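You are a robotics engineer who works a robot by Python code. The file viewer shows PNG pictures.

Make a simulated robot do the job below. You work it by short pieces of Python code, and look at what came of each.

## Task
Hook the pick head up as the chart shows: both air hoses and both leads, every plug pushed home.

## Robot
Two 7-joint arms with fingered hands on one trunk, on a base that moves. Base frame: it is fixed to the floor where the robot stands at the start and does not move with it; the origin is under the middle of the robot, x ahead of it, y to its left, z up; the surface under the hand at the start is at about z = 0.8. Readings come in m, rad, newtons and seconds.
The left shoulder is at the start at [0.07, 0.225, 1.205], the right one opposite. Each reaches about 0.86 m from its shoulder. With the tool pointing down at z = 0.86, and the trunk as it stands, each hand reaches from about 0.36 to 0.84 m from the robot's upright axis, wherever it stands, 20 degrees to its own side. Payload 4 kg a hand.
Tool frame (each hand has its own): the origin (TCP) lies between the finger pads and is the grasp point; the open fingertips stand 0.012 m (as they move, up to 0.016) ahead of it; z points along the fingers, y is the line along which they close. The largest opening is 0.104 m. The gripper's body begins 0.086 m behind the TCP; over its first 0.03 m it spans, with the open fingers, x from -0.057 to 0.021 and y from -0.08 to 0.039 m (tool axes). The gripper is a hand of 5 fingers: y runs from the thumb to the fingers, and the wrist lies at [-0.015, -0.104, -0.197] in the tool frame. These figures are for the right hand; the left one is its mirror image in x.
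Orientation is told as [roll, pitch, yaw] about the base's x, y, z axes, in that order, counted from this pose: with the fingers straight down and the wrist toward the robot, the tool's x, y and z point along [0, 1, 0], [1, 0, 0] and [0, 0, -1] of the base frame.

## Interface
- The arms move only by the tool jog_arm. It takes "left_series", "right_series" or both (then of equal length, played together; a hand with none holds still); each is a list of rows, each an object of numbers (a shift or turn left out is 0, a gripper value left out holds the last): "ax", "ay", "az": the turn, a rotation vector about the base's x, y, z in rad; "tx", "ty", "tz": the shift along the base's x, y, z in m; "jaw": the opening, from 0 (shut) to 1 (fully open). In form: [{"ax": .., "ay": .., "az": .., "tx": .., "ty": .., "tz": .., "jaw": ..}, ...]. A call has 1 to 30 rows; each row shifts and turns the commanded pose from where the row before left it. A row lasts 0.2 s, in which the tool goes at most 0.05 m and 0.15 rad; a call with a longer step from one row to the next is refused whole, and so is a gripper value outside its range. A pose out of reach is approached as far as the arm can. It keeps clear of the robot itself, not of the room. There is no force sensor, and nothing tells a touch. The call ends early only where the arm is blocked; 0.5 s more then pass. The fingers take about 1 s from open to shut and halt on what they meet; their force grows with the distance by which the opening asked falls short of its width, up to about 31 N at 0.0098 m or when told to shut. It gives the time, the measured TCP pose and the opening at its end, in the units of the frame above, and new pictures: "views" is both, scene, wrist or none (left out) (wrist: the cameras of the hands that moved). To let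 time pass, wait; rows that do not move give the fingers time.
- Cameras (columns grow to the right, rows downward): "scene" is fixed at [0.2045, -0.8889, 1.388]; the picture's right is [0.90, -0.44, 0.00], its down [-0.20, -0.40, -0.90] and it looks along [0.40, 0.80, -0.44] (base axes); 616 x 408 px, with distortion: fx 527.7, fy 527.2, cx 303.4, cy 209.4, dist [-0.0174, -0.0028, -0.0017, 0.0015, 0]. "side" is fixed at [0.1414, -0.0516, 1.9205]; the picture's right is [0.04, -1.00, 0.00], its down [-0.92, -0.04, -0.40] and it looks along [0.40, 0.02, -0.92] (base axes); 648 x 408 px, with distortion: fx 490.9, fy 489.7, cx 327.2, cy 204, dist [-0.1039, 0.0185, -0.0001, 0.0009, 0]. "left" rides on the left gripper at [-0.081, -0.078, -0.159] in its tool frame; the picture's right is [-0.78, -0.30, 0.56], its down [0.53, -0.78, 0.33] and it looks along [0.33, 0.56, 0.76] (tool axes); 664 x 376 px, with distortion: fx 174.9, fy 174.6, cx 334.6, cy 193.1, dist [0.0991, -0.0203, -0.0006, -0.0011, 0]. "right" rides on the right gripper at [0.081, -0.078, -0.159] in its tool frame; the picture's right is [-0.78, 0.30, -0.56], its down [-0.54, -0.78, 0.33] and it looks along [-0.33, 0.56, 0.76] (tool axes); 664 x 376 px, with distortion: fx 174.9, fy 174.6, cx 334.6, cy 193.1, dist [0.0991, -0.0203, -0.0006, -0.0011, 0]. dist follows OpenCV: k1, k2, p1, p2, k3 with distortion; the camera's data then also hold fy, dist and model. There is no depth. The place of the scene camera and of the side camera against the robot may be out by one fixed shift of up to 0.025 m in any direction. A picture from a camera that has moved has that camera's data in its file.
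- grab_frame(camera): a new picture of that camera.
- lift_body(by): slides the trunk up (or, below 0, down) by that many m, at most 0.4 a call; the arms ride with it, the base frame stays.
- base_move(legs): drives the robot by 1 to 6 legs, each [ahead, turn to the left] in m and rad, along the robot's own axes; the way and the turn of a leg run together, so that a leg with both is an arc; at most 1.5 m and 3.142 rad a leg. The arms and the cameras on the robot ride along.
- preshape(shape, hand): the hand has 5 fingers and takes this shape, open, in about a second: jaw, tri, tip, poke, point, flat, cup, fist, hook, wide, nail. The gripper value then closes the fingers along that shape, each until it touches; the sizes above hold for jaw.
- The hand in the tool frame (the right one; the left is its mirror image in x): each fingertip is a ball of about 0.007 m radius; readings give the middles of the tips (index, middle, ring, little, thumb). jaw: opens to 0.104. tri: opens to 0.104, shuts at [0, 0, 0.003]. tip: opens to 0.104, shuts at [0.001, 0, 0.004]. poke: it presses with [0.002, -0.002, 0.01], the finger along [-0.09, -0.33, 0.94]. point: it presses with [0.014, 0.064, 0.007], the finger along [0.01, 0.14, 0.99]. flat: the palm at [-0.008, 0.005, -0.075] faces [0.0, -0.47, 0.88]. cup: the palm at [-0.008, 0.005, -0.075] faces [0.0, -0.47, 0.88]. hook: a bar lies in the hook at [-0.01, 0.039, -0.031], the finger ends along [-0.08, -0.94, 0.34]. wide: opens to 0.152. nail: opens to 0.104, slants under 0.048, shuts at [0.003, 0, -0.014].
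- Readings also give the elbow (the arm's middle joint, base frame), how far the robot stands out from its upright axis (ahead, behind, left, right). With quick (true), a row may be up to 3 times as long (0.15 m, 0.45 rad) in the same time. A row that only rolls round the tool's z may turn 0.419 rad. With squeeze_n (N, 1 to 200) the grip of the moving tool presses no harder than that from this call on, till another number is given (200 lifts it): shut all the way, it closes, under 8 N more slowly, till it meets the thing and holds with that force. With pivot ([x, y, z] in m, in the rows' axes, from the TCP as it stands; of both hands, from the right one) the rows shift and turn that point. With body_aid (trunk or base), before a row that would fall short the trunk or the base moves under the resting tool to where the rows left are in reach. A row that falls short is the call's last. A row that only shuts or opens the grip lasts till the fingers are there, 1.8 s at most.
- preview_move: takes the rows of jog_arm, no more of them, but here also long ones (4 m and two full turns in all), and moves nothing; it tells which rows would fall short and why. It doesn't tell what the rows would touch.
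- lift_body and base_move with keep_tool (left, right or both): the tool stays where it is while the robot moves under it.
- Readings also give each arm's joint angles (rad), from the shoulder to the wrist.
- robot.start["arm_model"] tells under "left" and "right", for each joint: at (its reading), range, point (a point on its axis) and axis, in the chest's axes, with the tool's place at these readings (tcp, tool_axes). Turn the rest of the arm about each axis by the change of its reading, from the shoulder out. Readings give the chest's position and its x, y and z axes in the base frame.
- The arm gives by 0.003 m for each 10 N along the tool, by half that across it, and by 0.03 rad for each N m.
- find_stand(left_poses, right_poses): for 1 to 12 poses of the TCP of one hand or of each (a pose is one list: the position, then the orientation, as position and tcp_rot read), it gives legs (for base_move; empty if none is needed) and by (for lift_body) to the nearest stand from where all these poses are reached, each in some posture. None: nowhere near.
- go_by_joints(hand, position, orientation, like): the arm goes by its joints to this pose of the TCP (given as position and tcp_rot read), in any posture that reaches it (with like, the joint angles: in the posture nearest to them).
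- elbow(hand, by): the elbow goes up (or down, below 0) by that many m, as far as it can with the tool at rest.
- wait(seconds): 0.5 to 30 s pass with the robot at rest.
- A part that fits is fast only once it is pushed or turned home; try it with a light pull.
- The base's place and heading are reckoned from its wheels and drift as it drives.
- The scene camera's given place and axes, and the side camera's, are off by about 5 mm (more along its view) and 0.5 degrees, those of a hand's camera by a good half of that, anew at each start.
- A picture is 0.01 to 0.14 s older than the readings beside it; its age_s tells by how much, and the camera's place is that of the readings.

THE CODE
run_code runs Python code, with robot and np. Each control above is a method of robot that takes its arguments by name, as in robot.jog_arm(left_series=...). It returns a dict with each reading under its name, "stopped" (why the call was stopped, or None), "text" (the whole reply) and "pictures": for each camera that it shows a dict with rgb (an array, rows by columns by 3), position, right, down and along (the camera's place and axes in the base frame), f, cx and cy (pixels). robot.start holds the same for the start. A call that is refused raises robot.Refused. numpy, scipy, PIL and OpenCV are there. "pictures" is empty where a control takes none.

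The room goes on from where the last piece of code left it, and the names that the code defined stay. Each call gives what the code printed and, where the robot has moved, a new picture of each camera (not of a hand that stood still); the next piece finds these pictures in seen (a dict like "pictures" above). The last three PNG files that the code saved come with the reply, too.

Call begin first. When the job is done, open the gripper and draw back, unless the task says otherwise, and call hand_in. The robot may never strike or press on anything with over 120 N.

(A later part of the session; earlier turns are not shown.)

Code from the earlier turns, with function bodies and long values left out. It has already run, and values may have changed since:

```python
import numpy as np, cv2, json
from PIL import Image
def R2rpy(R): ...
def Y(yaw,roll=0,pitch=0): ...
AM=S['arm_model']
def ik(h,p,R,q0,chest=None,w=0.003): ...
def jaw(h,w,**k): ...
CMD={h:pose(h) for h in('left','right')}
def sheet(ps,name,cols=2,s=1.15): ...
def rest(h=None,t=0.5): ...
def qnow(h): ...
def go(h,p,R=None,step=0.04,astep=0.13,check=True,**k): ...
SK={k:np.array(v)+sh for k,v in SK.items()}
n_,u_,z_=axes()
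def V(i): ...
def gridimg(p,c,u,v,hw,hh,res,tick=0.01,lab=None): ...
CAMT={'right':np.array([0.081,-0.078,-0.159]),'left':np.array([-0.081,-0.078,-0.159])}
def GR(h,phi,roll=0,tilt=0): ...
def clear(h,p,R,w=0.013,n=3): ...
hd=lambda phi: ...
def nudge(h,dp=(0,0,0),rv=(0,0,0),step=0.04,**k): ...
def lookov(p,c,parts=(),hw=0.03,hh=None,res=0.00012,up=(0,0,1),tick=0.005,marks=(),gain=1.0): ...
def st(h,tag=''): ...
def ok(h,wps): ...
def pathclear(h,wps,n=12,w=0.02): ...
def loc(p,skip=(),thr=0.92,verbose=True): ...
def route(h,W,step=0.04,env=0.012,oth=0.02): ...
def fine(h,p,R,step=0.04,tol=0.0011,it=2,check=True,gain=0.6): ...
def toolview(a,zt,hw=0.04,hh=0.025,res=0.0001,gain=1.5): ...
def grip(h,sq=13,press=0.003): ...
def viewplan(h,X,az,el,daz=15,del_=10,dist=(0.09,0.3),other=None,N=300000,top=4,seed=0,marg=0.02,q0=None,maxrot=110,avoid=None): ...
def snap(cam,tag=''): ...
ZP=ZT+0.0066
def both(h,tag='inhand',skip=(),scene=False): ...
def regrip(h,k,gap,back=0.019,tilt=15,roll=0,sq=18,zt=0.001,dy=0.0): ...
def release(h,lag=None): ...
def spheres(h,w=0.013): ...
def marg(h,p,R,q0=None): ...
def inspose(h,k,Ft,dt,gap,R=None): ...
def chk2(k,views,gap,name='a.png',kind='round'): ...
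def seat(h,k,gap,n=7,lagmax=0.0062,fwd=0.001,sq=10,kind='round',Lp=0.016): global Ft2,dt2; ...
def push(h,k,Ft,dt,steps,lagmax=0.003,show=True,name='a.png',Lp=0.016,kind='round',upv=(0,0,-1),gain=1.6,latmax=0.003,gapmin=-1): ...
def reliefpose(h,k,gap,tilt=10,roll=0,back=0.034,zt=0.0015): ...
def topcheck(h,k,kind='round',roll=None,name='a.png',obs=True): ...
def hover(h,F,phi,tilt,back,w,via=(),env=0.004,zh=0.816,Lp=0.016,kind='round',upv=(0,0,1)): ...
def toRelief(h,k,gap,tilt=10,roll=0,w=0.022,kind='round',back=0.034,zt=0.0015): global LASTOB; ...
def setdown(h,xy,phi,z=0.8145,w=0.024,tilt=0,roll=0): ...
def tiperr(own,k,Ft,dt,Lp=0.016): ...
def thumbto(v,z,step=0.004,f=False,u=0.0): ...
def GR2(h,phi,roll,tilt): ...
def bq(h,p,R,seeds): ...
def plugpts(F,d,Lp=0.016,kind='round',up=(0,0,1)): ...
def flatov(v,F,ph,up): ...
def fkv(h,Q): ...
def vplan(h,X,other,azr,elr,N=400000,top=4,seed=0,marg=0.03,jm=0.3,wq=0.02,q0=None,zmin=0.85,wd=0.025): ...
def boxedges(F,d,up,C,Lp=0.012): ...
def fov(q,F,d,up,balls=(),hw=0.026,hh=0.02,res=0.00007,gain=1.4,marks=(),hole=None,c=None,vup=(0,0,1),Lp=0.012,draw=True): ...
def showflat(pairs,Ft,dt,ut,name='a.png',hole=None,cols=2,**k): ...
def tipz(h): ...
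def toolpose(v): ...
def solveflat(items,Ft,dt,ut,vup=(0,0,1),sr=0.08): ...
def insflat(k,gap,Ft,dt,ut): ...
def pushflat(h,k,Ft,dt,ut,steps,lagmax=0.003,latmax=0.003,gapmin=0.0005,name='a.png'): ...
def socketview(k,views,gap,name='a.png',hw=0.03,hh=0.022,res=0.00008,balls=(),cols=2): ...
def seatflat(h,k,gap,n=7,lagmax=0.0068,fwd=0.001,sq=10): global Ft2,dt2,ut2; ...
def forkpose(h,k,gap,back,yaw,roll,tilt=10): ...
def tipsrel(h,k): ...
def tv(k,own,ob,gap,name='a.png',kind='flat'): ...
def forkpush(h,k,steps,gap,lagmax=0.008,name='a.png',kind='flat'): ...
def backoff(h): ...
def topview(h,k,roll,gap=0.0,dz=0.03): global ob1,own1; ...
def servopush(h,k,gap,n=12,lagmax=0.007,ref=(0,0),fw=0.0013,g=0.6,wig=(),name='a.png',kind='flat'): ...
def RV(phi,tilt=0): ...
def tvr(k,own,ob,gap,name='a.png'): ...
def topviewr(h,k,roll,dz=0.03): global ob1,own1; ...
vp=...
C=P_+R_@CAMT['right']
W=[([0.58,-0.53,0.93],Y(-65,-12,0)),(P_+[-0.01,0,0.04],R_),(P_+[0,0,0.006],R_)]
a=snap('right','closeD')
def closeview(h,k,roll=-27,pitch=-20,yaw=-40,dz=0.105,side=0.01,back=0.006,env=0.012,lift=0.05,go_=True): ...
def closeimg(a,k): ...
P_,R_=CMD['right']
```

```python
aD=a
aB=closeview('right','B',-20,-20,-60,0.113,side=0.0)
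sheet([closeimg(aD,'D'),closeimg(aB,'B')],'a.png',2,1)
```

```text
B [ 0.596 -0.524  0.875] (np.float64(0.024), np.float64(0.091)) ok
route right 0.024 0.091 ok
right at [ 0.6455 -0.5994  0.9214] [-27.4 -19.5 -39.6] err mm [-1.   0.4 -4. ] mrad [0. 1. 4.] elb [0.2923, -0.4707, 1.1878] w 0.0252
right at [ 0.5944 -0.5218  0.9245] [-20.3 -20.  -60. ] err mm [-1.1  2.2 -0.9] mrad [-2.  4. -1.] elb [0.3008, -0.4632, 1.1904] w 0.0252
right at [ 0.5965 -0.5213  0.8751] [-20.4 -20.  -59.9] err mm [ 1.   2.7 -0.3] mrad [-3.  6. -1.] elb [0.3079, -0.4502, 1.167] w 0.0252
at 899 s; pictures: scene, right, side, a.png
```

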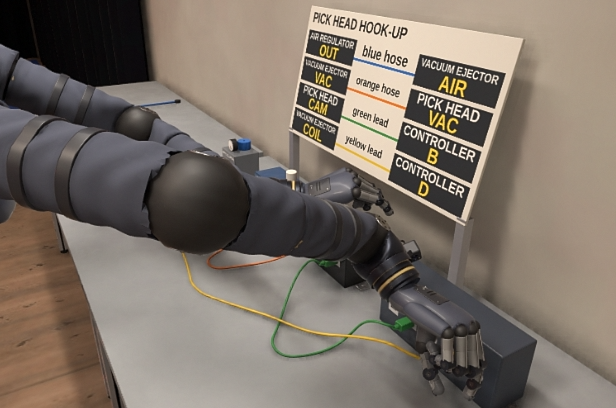

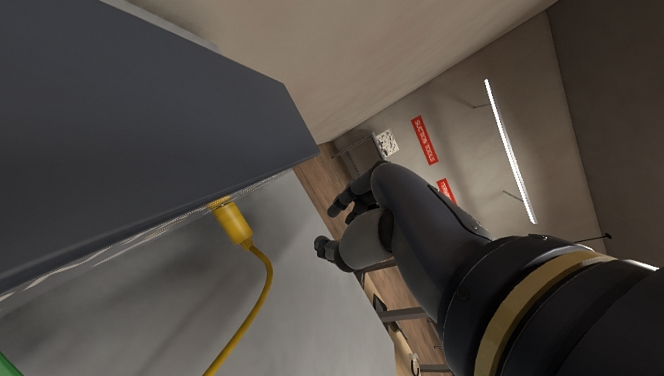

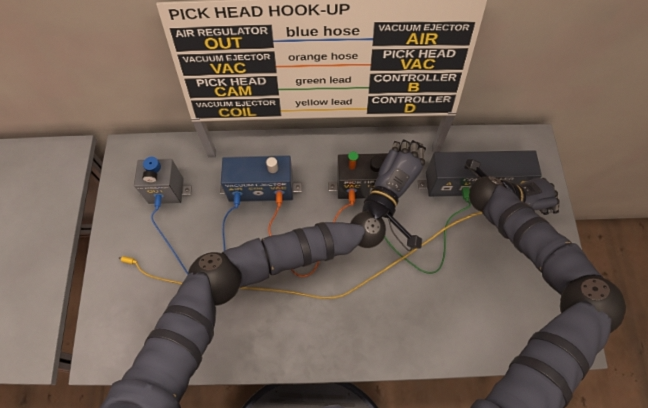

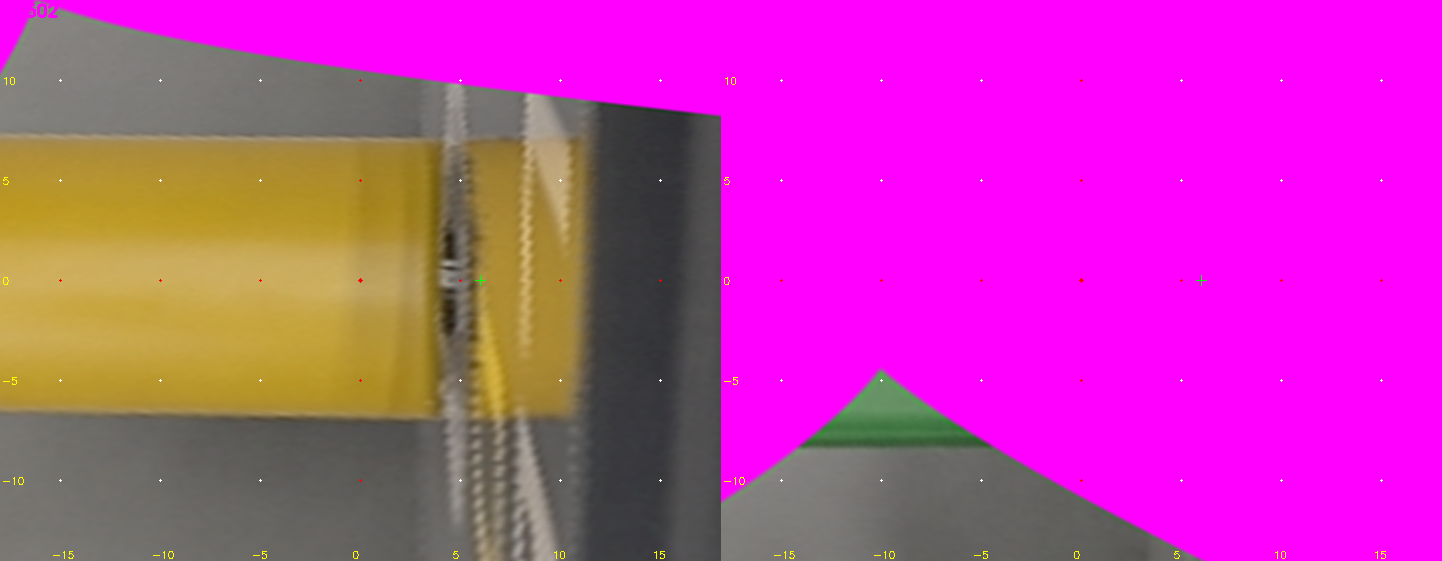

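```python
p,R=CMD['right'];route('right',[(p-0.042*u_+0.008*z_,R)],step=0.02)
rest();aB=snap('right','closeB')
sheet([closeimg(aD,'D'),closeimg(aB,'B')],'a.png',2,1)
```

```text
route right 0.041 0.057 ok
right at [ 0.5921 -0.4815  0.8842] [-20.3 -20.  -59.9] err mm [-0.5  0.6  0.8] mrad [-2.  4. -0.] elb [0.3159, -0.4461, 1.1693] w 0.0252
at 900 s; pictures: scene, right, side, a.png
```

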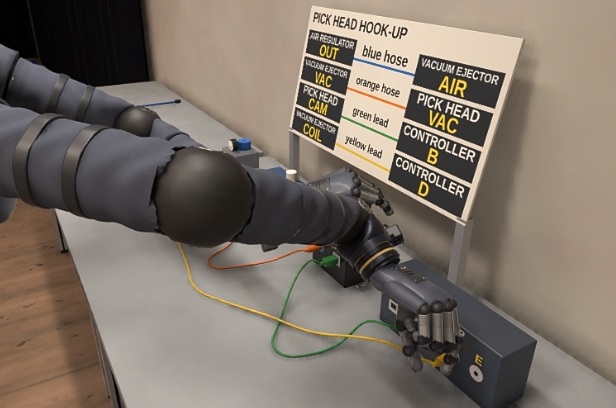

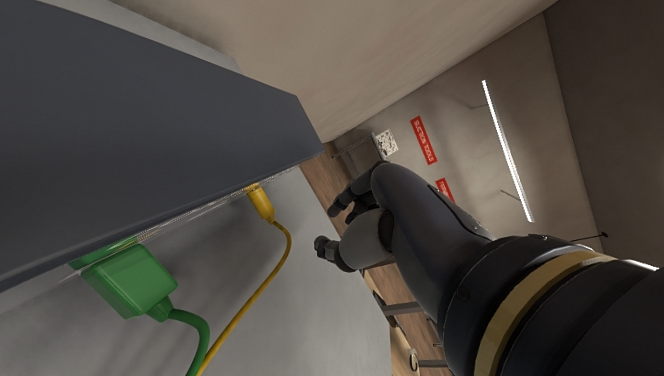

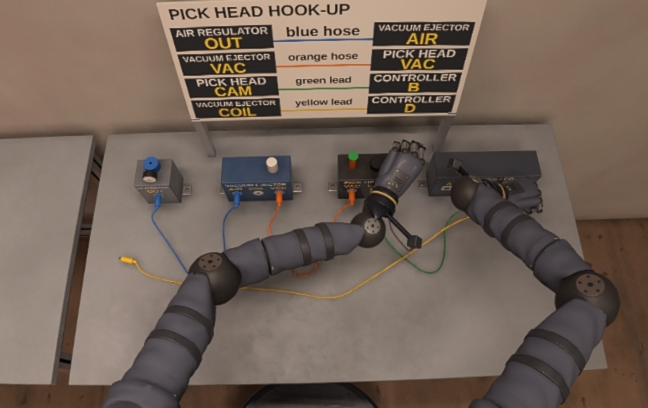

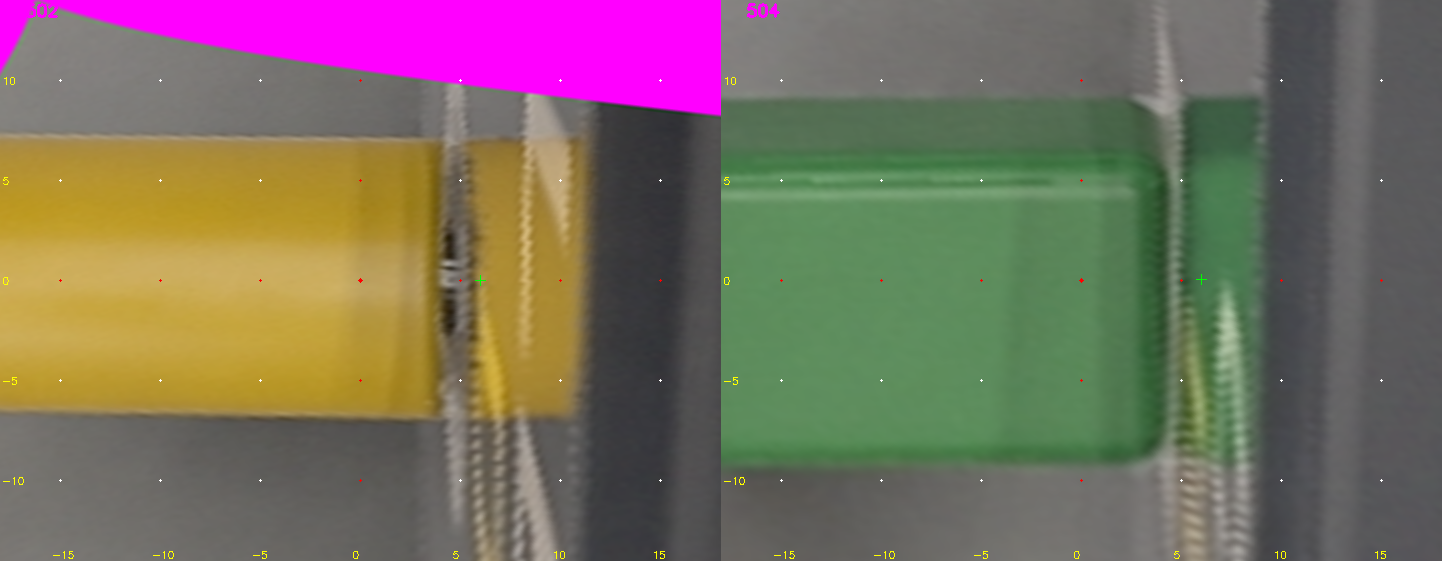

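```python
tg,Rr=forkpose('right','D',0.0007,0.0375,-10,10);tg=tg-0.0015*z_
p,R=CMD['right']
route('right',[(p+0.035*z_,R),(tg+0.04*z_,Rr)],step=0.025,env=0.006)
jaw('right',0.022);fine('right',tg,Rr,step=0.008)
own,ob=both('right');LASTOB=ob;print(tipsrel('right','D'));tvr('D',own,ob,0.0007)
```

```text
route right 0.028 0.05 ok
right at [ 0.5919 -0.4817  0.9176] [-20.3 -19.9 -59.9] err mm [-0.7  0.4 -0.8] mrad [-2.  5.  0.] elb [0.309, -0.451, 1.183] w 0.0252
right at [ 0.6241 -0.4511  0.8907] [ 10.    9.7 -94.4] err mm [-1.   1.4 -0.1] mrad [-3.  2. -0.] elb [0.2911, -0.4679, 1.1641] w 0.0252
right fine [ 0.6249 -0.4528  0.8523] err [-0.2 -0.3  1.5] [5. 2. 2.] elb [0.2965, -0.4607, 1.1509]
loc 506 [('C', [0.8, -0.7]), ('A', [0.7, -0.9])] [ 0.4  0.3  0.7  0.7 -0.4 -1. ]
[[-39.7, 17.9, -6.0], [-36.3, -18.4, 3.2]]
at 906 s; pictures: scene, right, side, a.png
```

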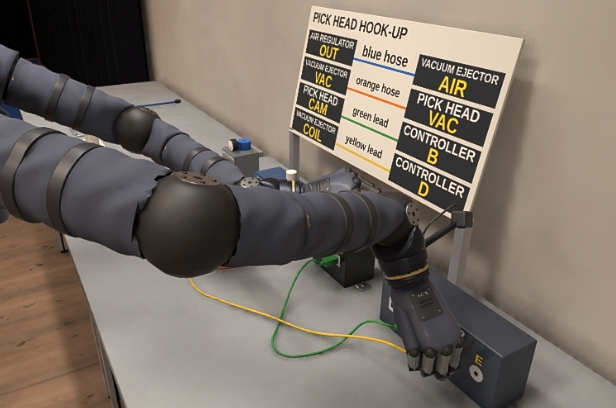

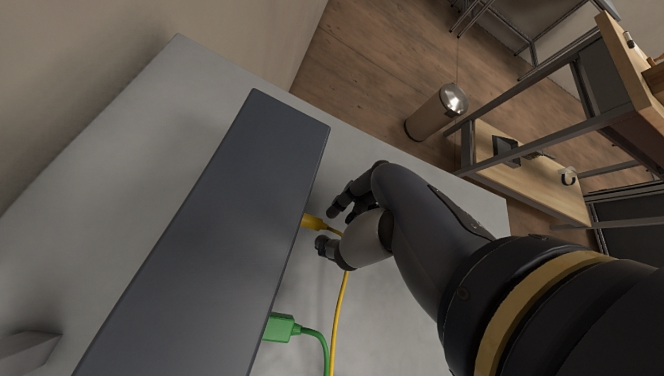

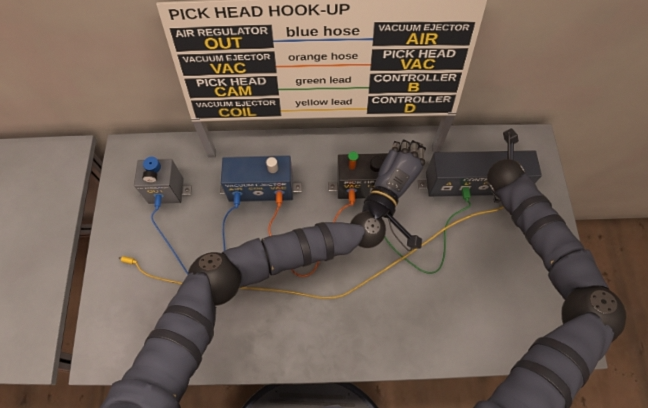

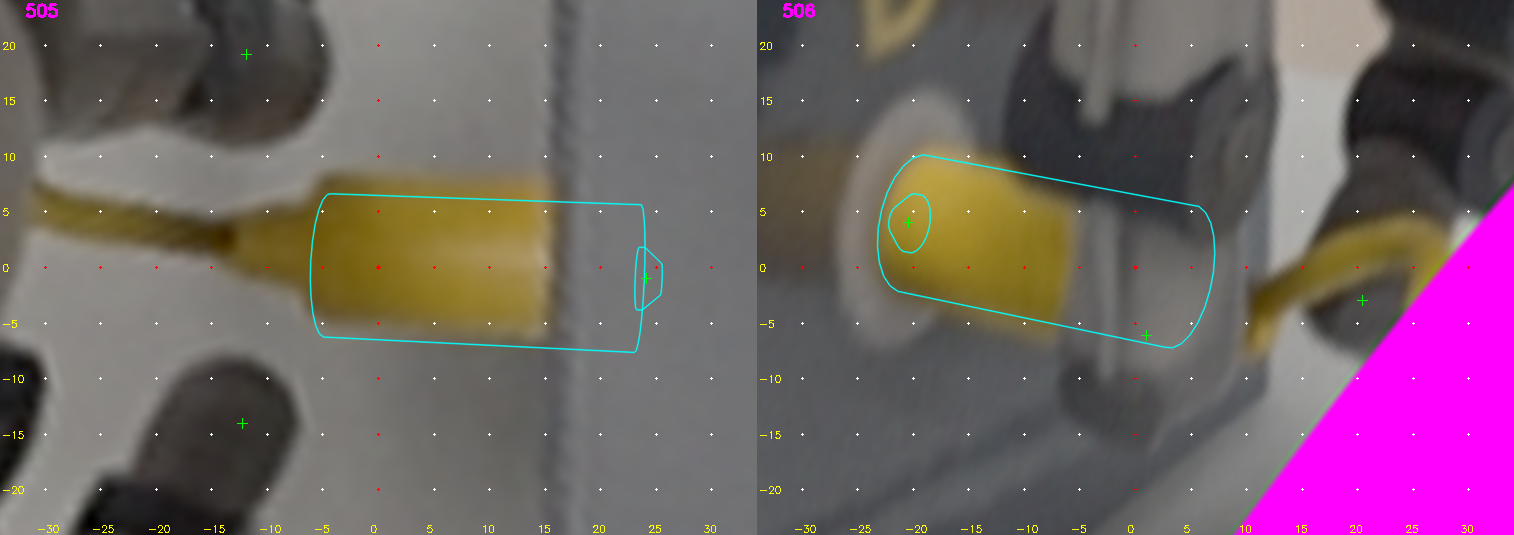

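```python
jaw('right',0.004,squeeze_n=200)
servopush('right','D',0.0,n=16,lagmax=0.006,ref=(-0.0005,0.0005),wig=[(0,0.8),(0,0.8),(-0.8,0.5),(0,0)],kind='round',name='b.png')
backoff('right')
p,R=CMD['right'];Rc=Y(-39.9,-27.35,-19.5)
route('right',[(p+[-0.02,-0.03,0.04],Y(-70,-8,0)),([0.6365,-0.5945,0.912],Rc),([0.6465,-0.5945,0.875],Rc)],step=0.025,env=0.01)
rest();aD2=snap('right','closeD')
sheet([closeimg(aD,'D'),closeimg(aD2,'D')],'a.png',2,1)
```

```text
508 idx -37.9 th -37.1 mid r -1.0 z -0.6 | lag 0.7 r 1.1 u -0.6 spread 18.5
509 idx -37.5 th -35.6 mid r -1.3 z 0.0 | lag 1.1 r 1.5 u -0.8 spread 20.8
510 idx -35.2 th -33.3 mid r -0.3 z -0.3 | lag 0.1 r 0.9 u -0.2 spread 20.8
511 idx -34.7 th -35.0 mid r 1.0 z 0.6 | lag 1.0 r 0.1 u -0.7 spread 19.6
512 idx -34.1 th -34.3 mid r -0.9 z 1.2 | lag 1.6 r 1.2 u -1.4 spread 19.6
513 idx -33.6 th -34.6 mid r -1.0 z 1.2 | lag 2.4 r 1.5 u -1.5 spread 19.6
514 idx -32.4 th -33.4 mid r -0.2 z 0.2 | lag 2.5 r 1.1 u -0.9 spread 19.6
515 idx -32.1 th -33.0 mid r -0.3 z 0.3 | lag 3.5 r 1.0 u -0.8 spread 19.6
516 idx -32.0 th -33.0 mid r 0.6 z -1.1 | lag 4.6 r 0.7 u 0.2 spread 20.0
517 idx -29.7 th -33.1 mid r 0.8 z -0.8 | lag 3.5 r 0.1 u 0.4 spread 21.5
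518 idx -28.8 th -32.6 mid r -0.8 z 1.7 | lag 4.0 r 0.4 u -0.8 spread 22.7
519 idx -28.3 th -33.6 mid r -0.9 z 1.4 | lag 4.8 r 1.0 u -1.4 spread 22.4
520 idx -26.1 th -31.8 mid r -1.3 z 1.4 | lag 3.9 r 1.4 u -1.8 spread 22.9
521 idx -26.5 th -33.9 mid r -0.4 z 0.7 | lag 5.6 r 1.4 u -1.5 spread 22.8
522 idx -26.4 th -33.9 mid r -0.4 z 0.6 | lag 5.5 r 1.3 u -1.5 spread 22.8
523 idx -26.4 th -33.8 mid r -0.4 z 0.6 | lag 5.5 r 1.2 u -1.6 spread 22.8
route right 0.02 0.115 ok
right at [ 0.6143 -0.4804  0.9138] [ -8.    0.2 -70. ] err mm [ 1.5  0.7 -0.4] mrad [ 3.  0. -0.] elb [0.2991, -0.4621, 1.1794] w 0.0241
right at [ 0.6376 -0.5927  0.9118] [-27.3 -19.4 -40.1] err mm [ 1.1  1.8 -0.2] mrad [ 2.  1. -3.] elb [0.2839, -0.4729, 1.1756] w 0.0241
right at [ 0.6458 -0.5943  0.8733] [-27.2 -19.3 -40.2] err mm [-0.7  0.2 -1.7] mrad [ 4.  2. -5.] elb [0.2979, -0.4581, 1.1548] w 0.0241
at 922 s; pictures: scene, right, side, b.png, a.png
```

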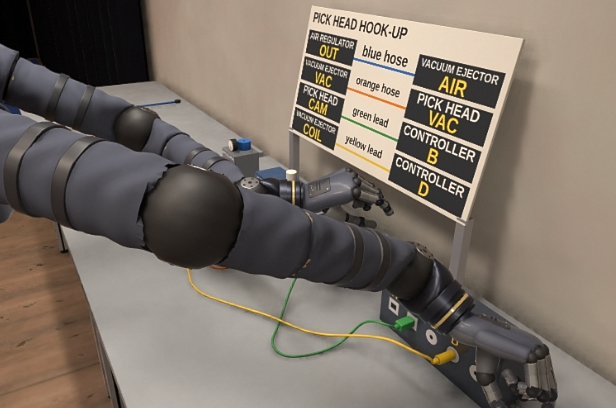

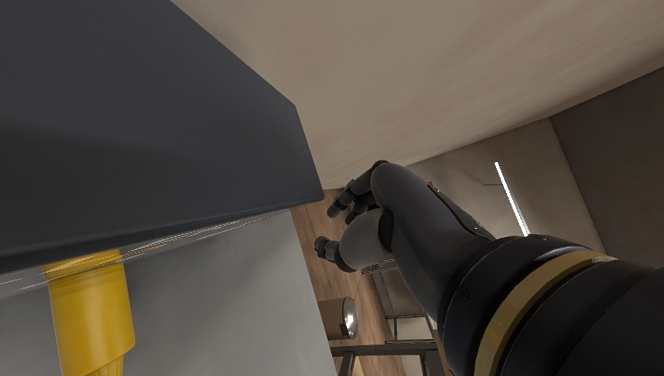

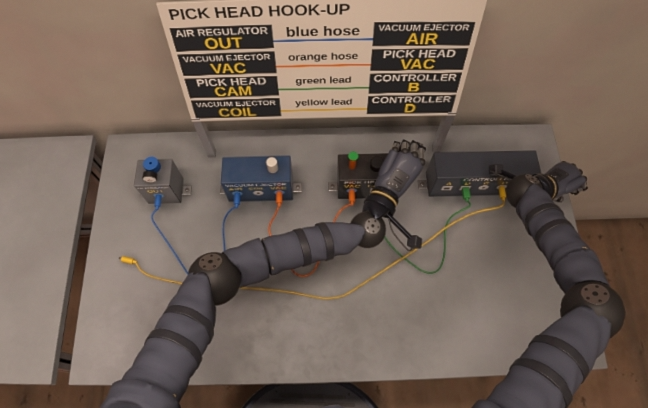

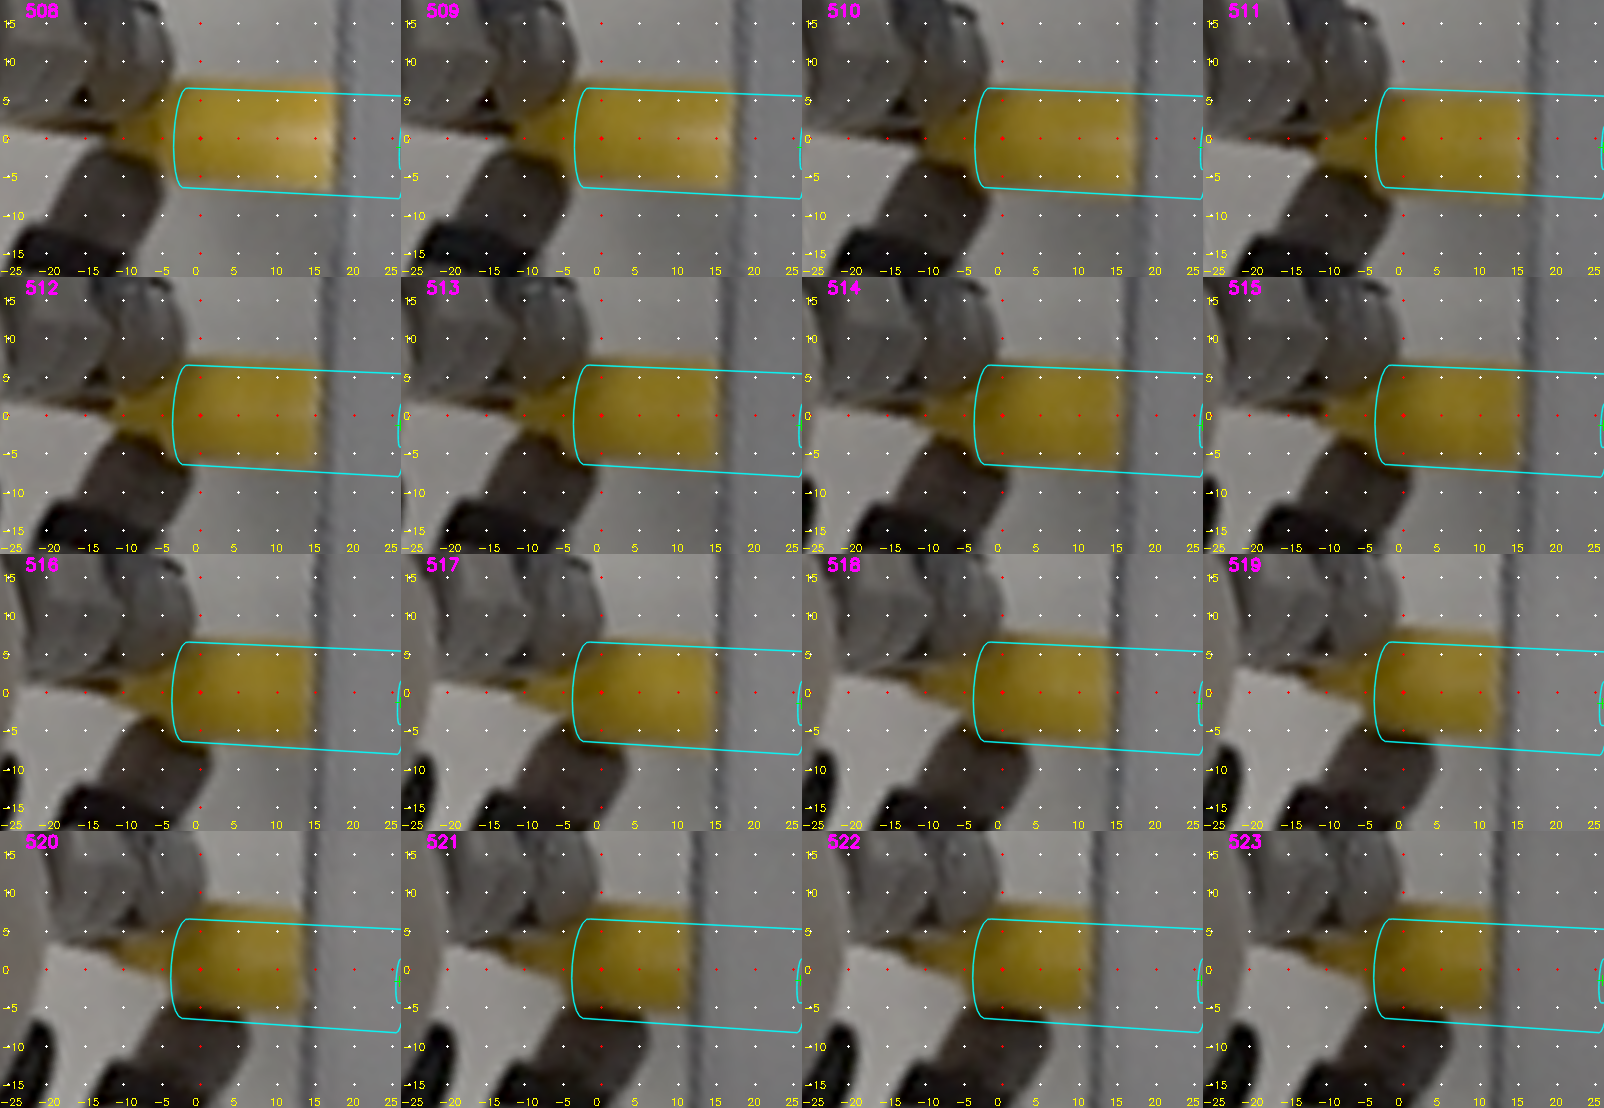

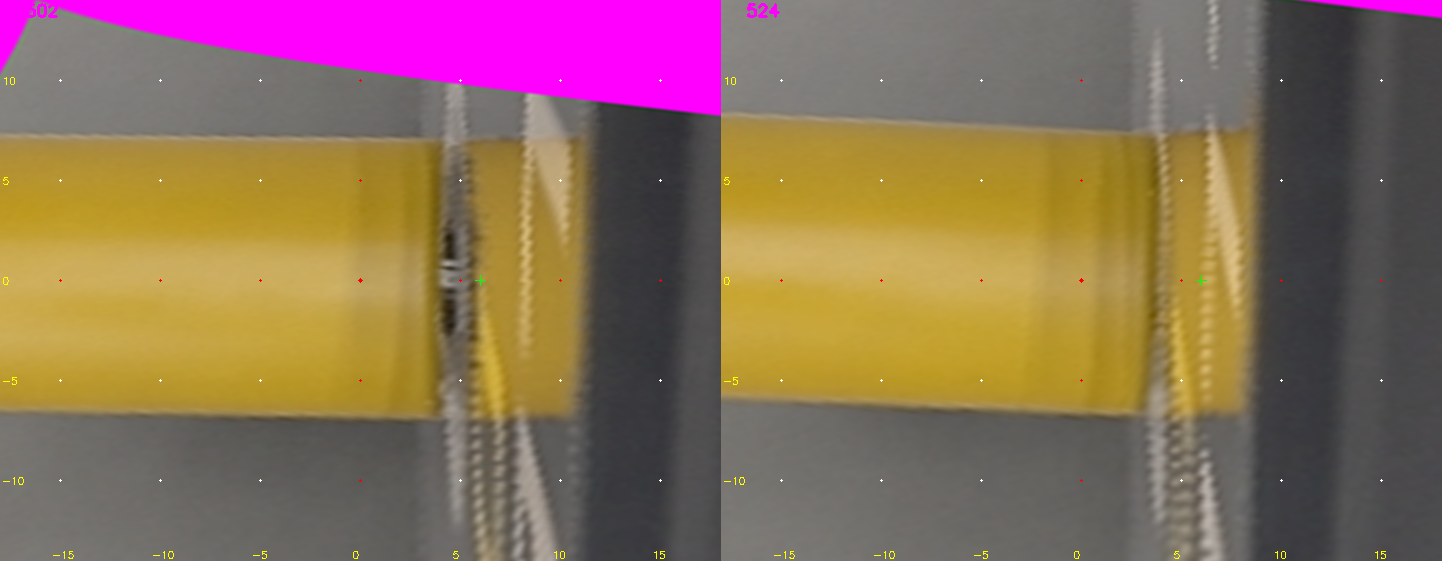

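```python
p,R=CMD['right']
route('right',[(p+[-0.02,0,0.06],R),([0.50,-0.45,0.99],GR2('right',70,10,15))],env=0.012)
pl_,Rl_=CMD['left']
route('left',[(pl_+[-0.015,0.02,0.05],Rl_),([0.60,-0.02,1.03],Y(-40,18,-40)),([0.52,0.22,1.0],Y(-25,0,-20)),([0.47,0.42,0.93],RV(75))],env=0.015);print(qnow('left'))
rest();a=snap('left','yellow');loc(a);s_=snap('side')
sheet([gridimg(V(a['id']),[0.46,0.43,ZP],hd(75),hd(165),0.07,0.05,0.00016,0.01)],'a.png',1,1)
```

```text
route right 0.024 0.145 ok
right at [ 0.6268 -0.5948  0.9342] [-27.  -19.5 -40. ] err mm [ 0.3 -0.3 -0.8] mrad [ 3. -4. -1.] elb [0.2724, -0.4844, 1.1935] w 0.0241
right at [ 0.5005 -0.4481  0.9907] [ 15.1  10.  -20.1] err mm [0.5 1.9 0.7] mrad [ 1.  0. -1.] elb [0.1077, -0.5529, 1.2026] w 0.0241
route left 0.037 0.2 ok
left at [ 0.6699 -0.1931  1.0117] [ 31.1 -49.4 -49.9] err mm [ 1.6 -3.3  1. ] mrad [ 3.  4. -0.] elb [0.372, 0.1976, 1.0692] w 0.0235
left at [ 0.6008 -0.0221  1.0317] [ 18.2 -39.9 -40.3] err mm [ 0.8 -2.1  1.7] mrad [ 3.  0. -3.] elb [0.3438, 0.375, 1.1014] w 0.0235
left at [0.5228 0.22   1.0027] [ -0.1 -20.1 -24.9] err mm [2.8 0.  2.7] mrad [-2. -0.  2.] elb [0.1734, 0.5383, 1.1834] w 0.0235
left at [0.4733 0.423  0.9315] [  0.2   0.1 -15. ] err mm [3.3 3.  1.5] mrad [4. 1. 1.] elb [0.0911, 0.5541, 1.202] w 0.0235
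[ 1.279  1.573 -1.525  1.936  1.374 -0.703  0.169]
loc 525 [('COIL', [-0.3, -1.2])] [ 0.1 -0.2  0.3 -2.1 -1.  -0.2]
at 933 s; pictures: scene, right, left, side, a.png
```

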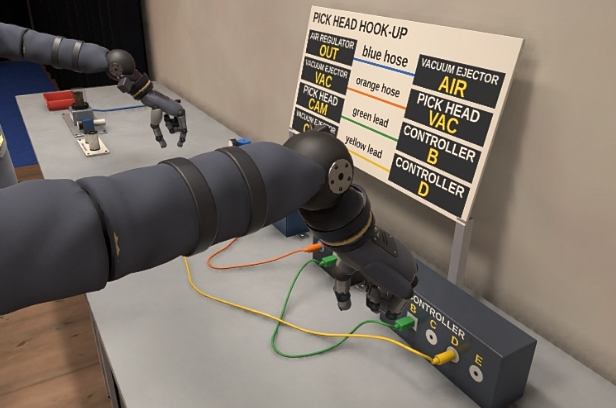

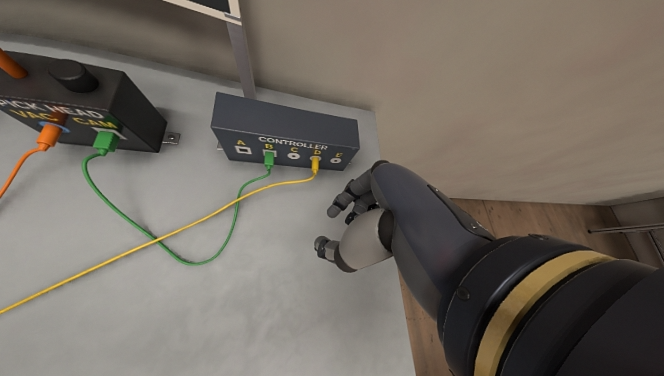

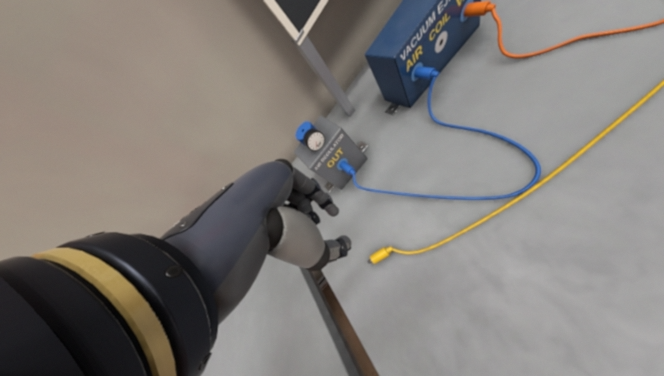

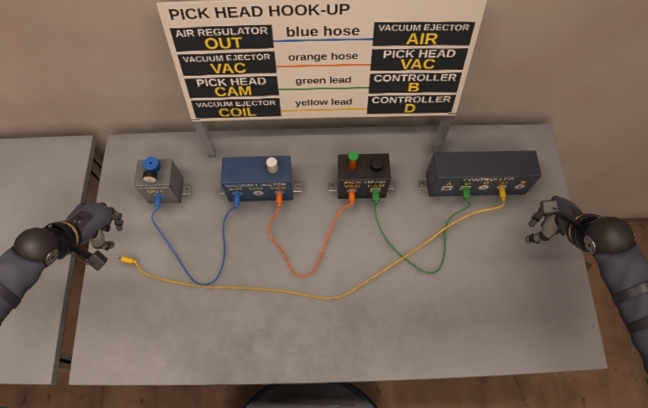

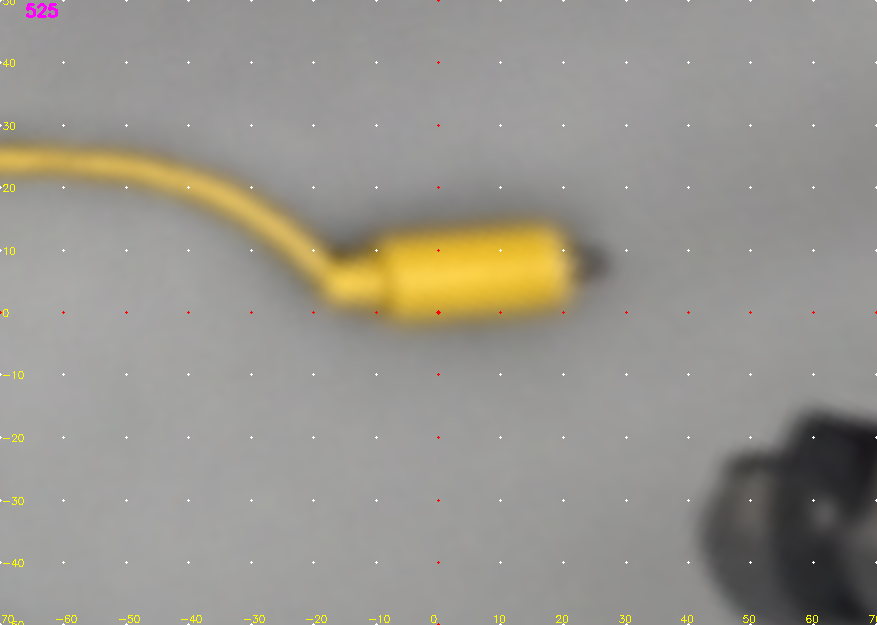

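```python
qn=np.array([1.45,0.5,-1.9,1.6,1.1,-1.7,2.6]);rg=np.array(AM['left']['range'])
for P_ in[(0.47,0.135),(0.50,0.135),(0.53,0.135)]:
    for ph_ in(-15,-5,4):
        out=[]
        for R_,q0 in[(GR('left',ph_,0,6),qn),(RV(ph_),np.array([1.3,0.8,-1.6,1.8,1.4,-0.8,-0.3]))]:
            q,e=ik('left',np.array([*P_,0.812]),R_,q0);out.append((round(np.minimum(q-rg[:,0],rg[:,1]-q).min(),2),round(e,4),q.round(2)))
        print(P_,ph_,out,clear('left',np.array([*P_,0.812]),RV(ph_),0.025,2)[1])
```

```text
(0.47, 0.135) -15 [(np.float64(0.11), np.float64(0.0), array([ 1.35,  0.37, -1.95,  1.79,  0.98, -1.78,  2.89])), (np.float64(0.95), np.float64(0.0001), array([ 1.08,  0.76, -1.46,  1.56,  1.84, -1.05, -1.26]))] (89.1, 'ej', 'w1')
(0.47, 0.135) -5 [(np.float64(0.03), np.float64(0.0), array([ 1.29,  0.36, -1.85,  1.71,  1.02, -1.86,  2.97])), (np.float64(0.88), np.float64(0.0001), array([ 1.08,  0.81, -1.5 ,  1.63,  1.79, -0.92, -1.07]))] (97.6, 'ej', 'lit')
(0.47, 0.135) 4 [(np.float64(0.03), np.float64(0.0078), array([ 1.16,  0.36, -1.67,  1.63,  0.97, -1.98,  2.97])), (np.float64(0.81), np.float64(0.0001), array([ 1.1 ,  0.85, -1.54,  1.7 ,  1.71, -0.8 , -0.87]))] (94.7, 'ej', 'lit2')
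(0.5, 0.135) -15 [(np.float64(0.19), np.float64(0.0), array([ 1.36,  0.35, -1.94,  1.68,  0.98, -1.73,  2.81])), (np.float64(0.9), np.float64(0.0001), array([ 1.08,  0.7 , -1.43,  1.42,  1.87, -1.11, -1.32]))] (62.2, 'ej', 'w1')
(0.5, 0.135) -5 [(np.float64(0.09), np.float64(0.0), array([ 1.34,  0.32, -1.9 ,  1.6 ,  1.06, -1.79,  2.91])), (np.float64(1.01), np.float64(0.0001), array([ 1.08,  0.75, -1.45,  1.5 ,  1.82, -0.98, -1.13]))] (67.7, 'ej', 'lit')
(0.5, 0.135) 4 [(np.float64(0.03), np.float64(0.0), array([ 1.27,  0.31, -1.78,  1.53,  1.06, -1.88,  2.97])), (np.float64(0.94), np.float64(0.0001), array([ 1.09,  0.79, -1.49,  1.57,  1.76, -0.86, -0.94]))] (64.8, 'ej', 'lit2')
(0.53, 0.135) -15 [(np.float64(0.27), np.float64(0.0), array([ 1.37,  0.32, -1.93,  1.57,  0.99, -1.69,  2.73])), (np.float64(0.84), np.float64(0.0001), array([ 1.09,  0.62, -1.39,  1.27,  1.88, -1.17, -1.38]))] (35.7, 'ej', 'palm')
(0.53, 0.135) -5 [(np.float64(0.18), np.float64(0.0), array([ 1.35,  0.29, -1.9 ,  1.49,  1.07, -1.75,  2.82])), (np.float64(0.97), np.float64(0.0001), array([ 1.09,  0.68, -1.41,  1.36,  1.84, -1.04, -1.2 ]))] (37.8, 'ej', 'lit')
(0.53, 0.135) 4 [(np.float64(0.09), np.float64(0.0), array([ 1.34,  0.26, -1.86,  1.4 ,  1.13, -1.79,  2.91])), (np.float64(1.07), np.float64(0.0001), array([ 1.09,  0.72, -1.45,  1.44,  1.79, -0.92, -1.01]))] (34.8, 'ej', 'lit2')
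at 933 s; pictures: none, as the robot has not moved
```

```python
F2=np.array([0.46,0.43,ZP])+0.0197*hd(75)+0.0073*hd(165);Rv=RV(79.5);tg=F2-0.016*hd(79.5)-0.0006*hd(169.5)
jaw('left',0.025,squeeze_n=200)
route('left',[([tg[0],tg[1],0.85],Rv)],step=0.02);print(qnow('left'))
fine('left',[tg[0],tg[1],0.832],Rv,step=0.01);fine('left',[tg[0],tg[1],0.816],Rv,step=0.006)
rest();a=snap('left','yellow');st('left');print(qnow('left'))
Image.fromarray(toolview(a,(a['tcp'][0][2]-ZP),0.045,0.03)).save('a.png')
```

```text
route left 0.037 0.583 ok
left at [0.4589 0.4334 0.8512] [  0.2   0.2 -10.8] err mm [ 3.2 -1.7  1.2] mrad [ 4.  2. -5.] elb [0.0962, 0.5541, 1.1914] w 0.0235
[ 1.124  1.539 -1.627  1.888  1.121 -0.483  0.401]
left fine [0.4552 0.4362 0.8322] err [-0.5  1.1  0.2] [3. 5. 4.] elb [0.0999, 0.5533, 1.189]
left fine [0.4565 0.4361 0.8169] err [0.8 1.  0.9] [-1. -5. -4.] elb [0.1093, 0.5527, 1.1834]
 left w 0.0235 tips [[0.3, 20.9, 3.3], [8.9, -3.8, -46.5], [-0.5, -19.7, 2.3]] tcp [0.4564 0.4362 0.8168] [  0.   -0.3 -10.7]
[ 1.056  1.494 -1.658  1.826  1.016 -0.384  0.485]
at 939 s; pictures: scene, left, side, a.png
```

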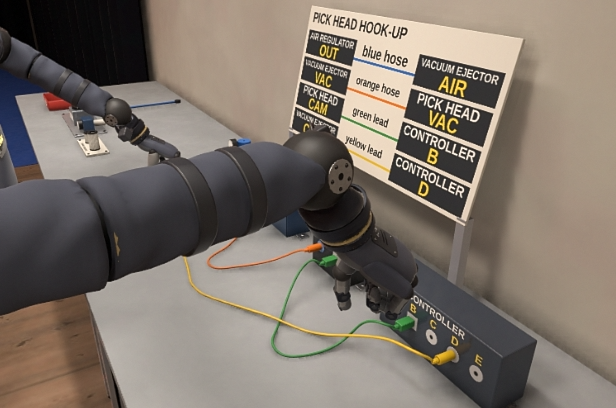

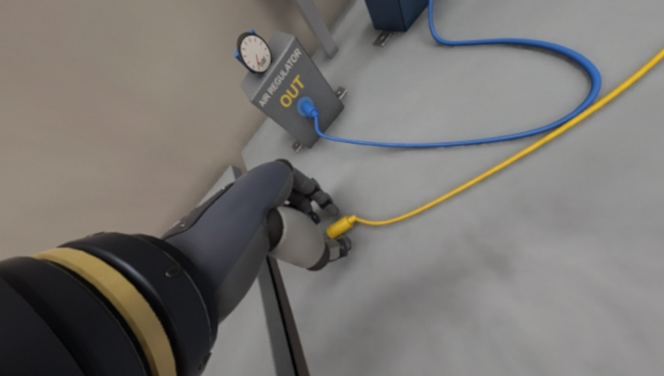

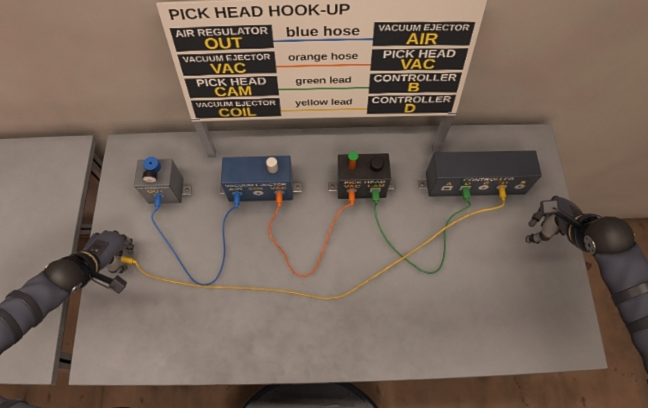

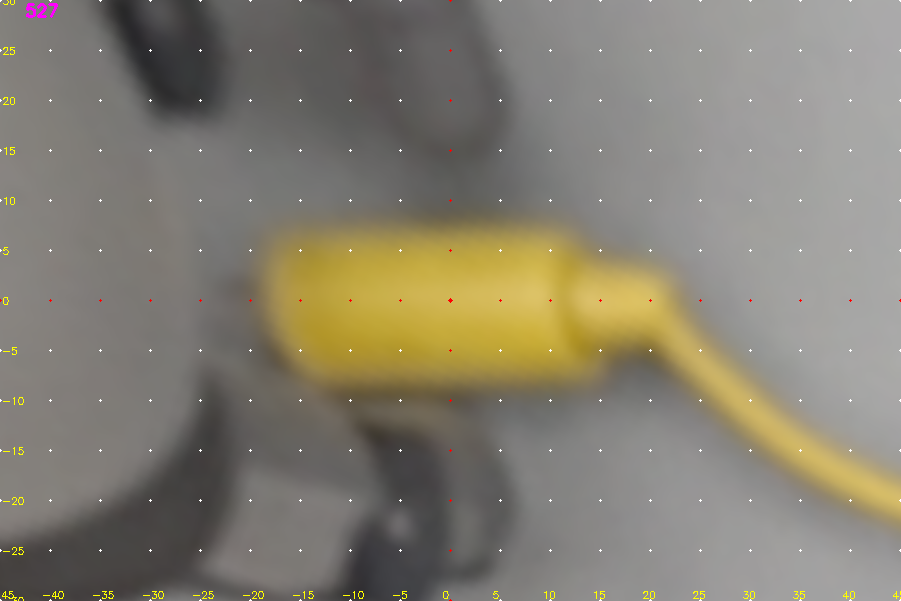

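```python
grip('left',sq=9)
W=[([0.43,0.39,0.865],RV(62)),([0.385,0.31,0.88],RV(40)),([0.385,0.21,0.885],RV(12)),([0.45,0.155,0.86],RV(-10)),([0.505,0.135,0.828],RV(-15))]
de,do=pathclear('left',W);t=ok('left',W+[([0.505,0.135,0.812],RV(-15))]);print(de,do,t);assert do>0.03 and t=='ok'
ims=[]
for p_,R_ in W:
    go('left',p_,R_,step=0.02,astep=0.1,quiet=True);st('left');print(qnow('left'))
```

```text
contact cmd 0.8085 left w 0.0239 tips [[0.0, 19.1, 3.8], [8.9, -3.8, -46.5], [-0.5, -19.7, 2.3]] tcp [0.4558 0.4358 0.8117] [ -0.2  -0.5 -10.8]
4N left w 0.0075 tips [[-0.3, 13.8, 5.3], [8.9, -3.8, -46.5], [-0.5, -14.2, 2.6]] tcp [0.459  0.4348 0.8137] [ -0.1  -0.9 -10.7]
press left w 0.0036 tips [[-1.3, 11.2, 4.6], [8.0, -2.8, -52.2], [-0.5, -14.2, 2.6]] tcp [0.4589 0.4344 0.8136] [ -0.1  -0.9 -10.7]
sq left w 0.0063 tips [[-1.3, 11.2, 4.6], [8.3, -2.9, -57.2], [0.0, -12.5, 3.1]] tcp [0.4594 0.4348 0.8132] [ -0.1  -1.2 -10.8]
lifted left w 0.0059 tips [[-1.3, 11.2, 4.6], [8.1, -2.4, -58.3], [-1.0, -13.3, 3.3]] tcp [0.4568 0.4373 0.8268] [ -0.   -0.2 -10.8]
0.014 0.485 ok
 left w 0.0055 tips [[-1.0, 9.8, 4.3], [7.6, -2.1, -58.6], [-1.0, -13.3, 3.3]] tcp [0.4289 0.3883 0.864 ] [  0.1  -0.1 -28.1]
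[ 1.101  1.58  -1.592  1.981  1.419 -0.473 -0.082]
 left w 0.0055 tips [[-1.0, 9.8, 4.3], [7.6, -2.1, -58.6], [-1.0, -13.3, 3.3]] tcp [0.3845 0.3094 0.8789] [  0.1  -0.2 -50.2]
[ 1.087  1.566 -1.559  2.152  1.564 -0.564 -0.417]
 left w 0.006 tips [[-0.6, 11.7, 5.2], [7.6, -2.1, -58.6], [-1.0, -13.3, 3.3]] tcp [0.385  0.212  0.8846] [ -0.2  -0.1 -78.3]
[ 1.234  1.288 -1.62   2.133  1.705 -0.766 -0.703]
 left w 0.006 tips [[-0.6, 11.7, 5.2], [7.6, -2.1, -58.6], [-1.0, -13.3, 3.3]] tcp [0.4502 0.1554 0.8578] [  -0.2   -0.2 -100.3]
[ 1.218  0.913 -1.56   1.751  1.904 -0.99  -1.127]
 left w 0.006 tips [[-0.6, 11.7, 5.2], [7.6, -2.1, -58.6], [-1.0, -13.3, 3.3]] tcp [0.5048 0.1354 0.826 ] [   0.1   -0.3 -105.3]
[ 1.18   0.703 -1.524  1.426  1.953 -1.086 -1.332]
at 953 s; pictures: scene, left, side
```

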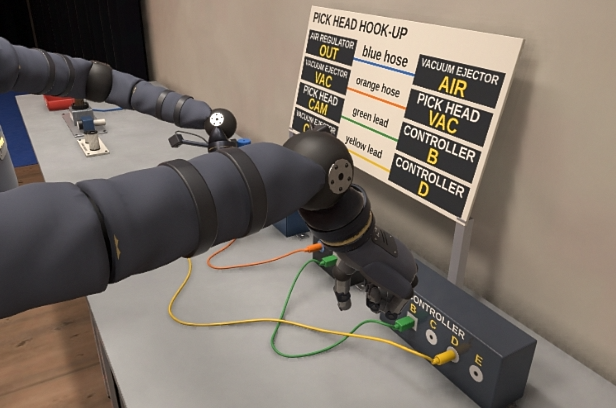

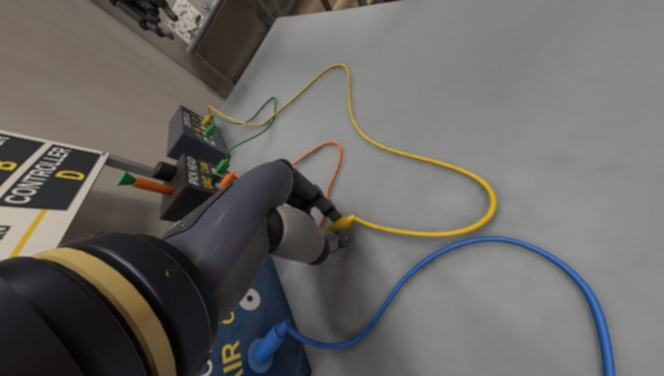

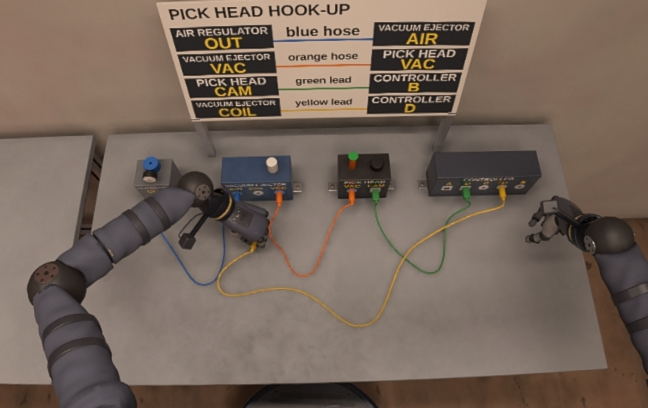

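```python
fine('left',[0.505,0.135,0.814],RV(-15),step=0.006)
jaw('left',0.025,squeeze_n=200);nudge('left',[0,0,0.025],step=0.01);rest(t=1)
a=snap('left','yellow');loc(a);im0=gridimg(V(a['id']),[0.505,0.135,ZP],hd(-15),hd(75),0.05,0.035,0.00014,0.005)
W=[([0.49,0.135,0.90],RV(-15)),([0.49,0.135,0.91],Y(-45)),([0.50,0.135,0.91],Y(15)),([0.503,0.135,0.89],GR('left',-15,0,6)),([0.503,0.135,0.85],GR('left',-15,0,6))]
route('left',W,step=0.03);print(qnow('left'))
rest();a=snap('left','yellow');loc(a)
sheet([im0,gridimg(V(a['id']),[0.505,0.135,ZP],hd(-15),hd(75),0.05,0.035,0.00014,0.005)],'a.png',2,1)
```

```text
left fine [0.5046 0.1346 0.8144] err [-0.4 -0.4  0.4] [-5. -1. -4.] elb [0.3165, 0.4202, 1.1]
loc 528 [('COIL', [0.5, -0.8])] [ 0.4  0.2  0.4 -0.1 -0.7  0.4]
route left 0.026 0.362 ok
left at [0.4886 0.1372 0.8989] [  -0.2   -0.2 -105.3] err mm [-1.4  2.2 -1.1] mrad [-2.  5. -4.] elb [0.3098, 0.4456, 1.1431] w 0.025
left at [0.4894 0.1328 0.9085] [ -0.2  -0.1 -45.3] err mm [-0.6 -2.2 -1.5] mrad [-4.  2. -6.] elb [0.2707, 0.4823, 1.1564] w 0.025
left at [0.5001 0.1352 0.9101] [-0.1  0.  14.8] err mm [0.1 0.2 0.1] mrad [-2. -1. -3.] elb [0.3189, 0.4248, 1.1164] w 0.025
left at [0.5023 0.1363 0.8889] [-6.4  0.  74.8] err mm [-0.7  1.3 -1.1] mrad [-2. -6. -3.] elb [0.3645, 0.3426, 1.1196] w 0.025
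left at [0.5022 0.137  0.8476] [-6.1  0.  74.6] err mm [-0.8  2.  -2.4] mrad [-1. -2. -7.] elb [0.3656, 0.3402, 1.1116] w 0.025
[ 1.267  0.415 -1.714  1.745  0.876 -1.908  2.698]
loc 529 [('COIL', [0.4, -1.2])] [ 0.3  0.6  0.5 -0.  -1.   1.3]
at 966 s; pictures: scene, left, side, a.png
```

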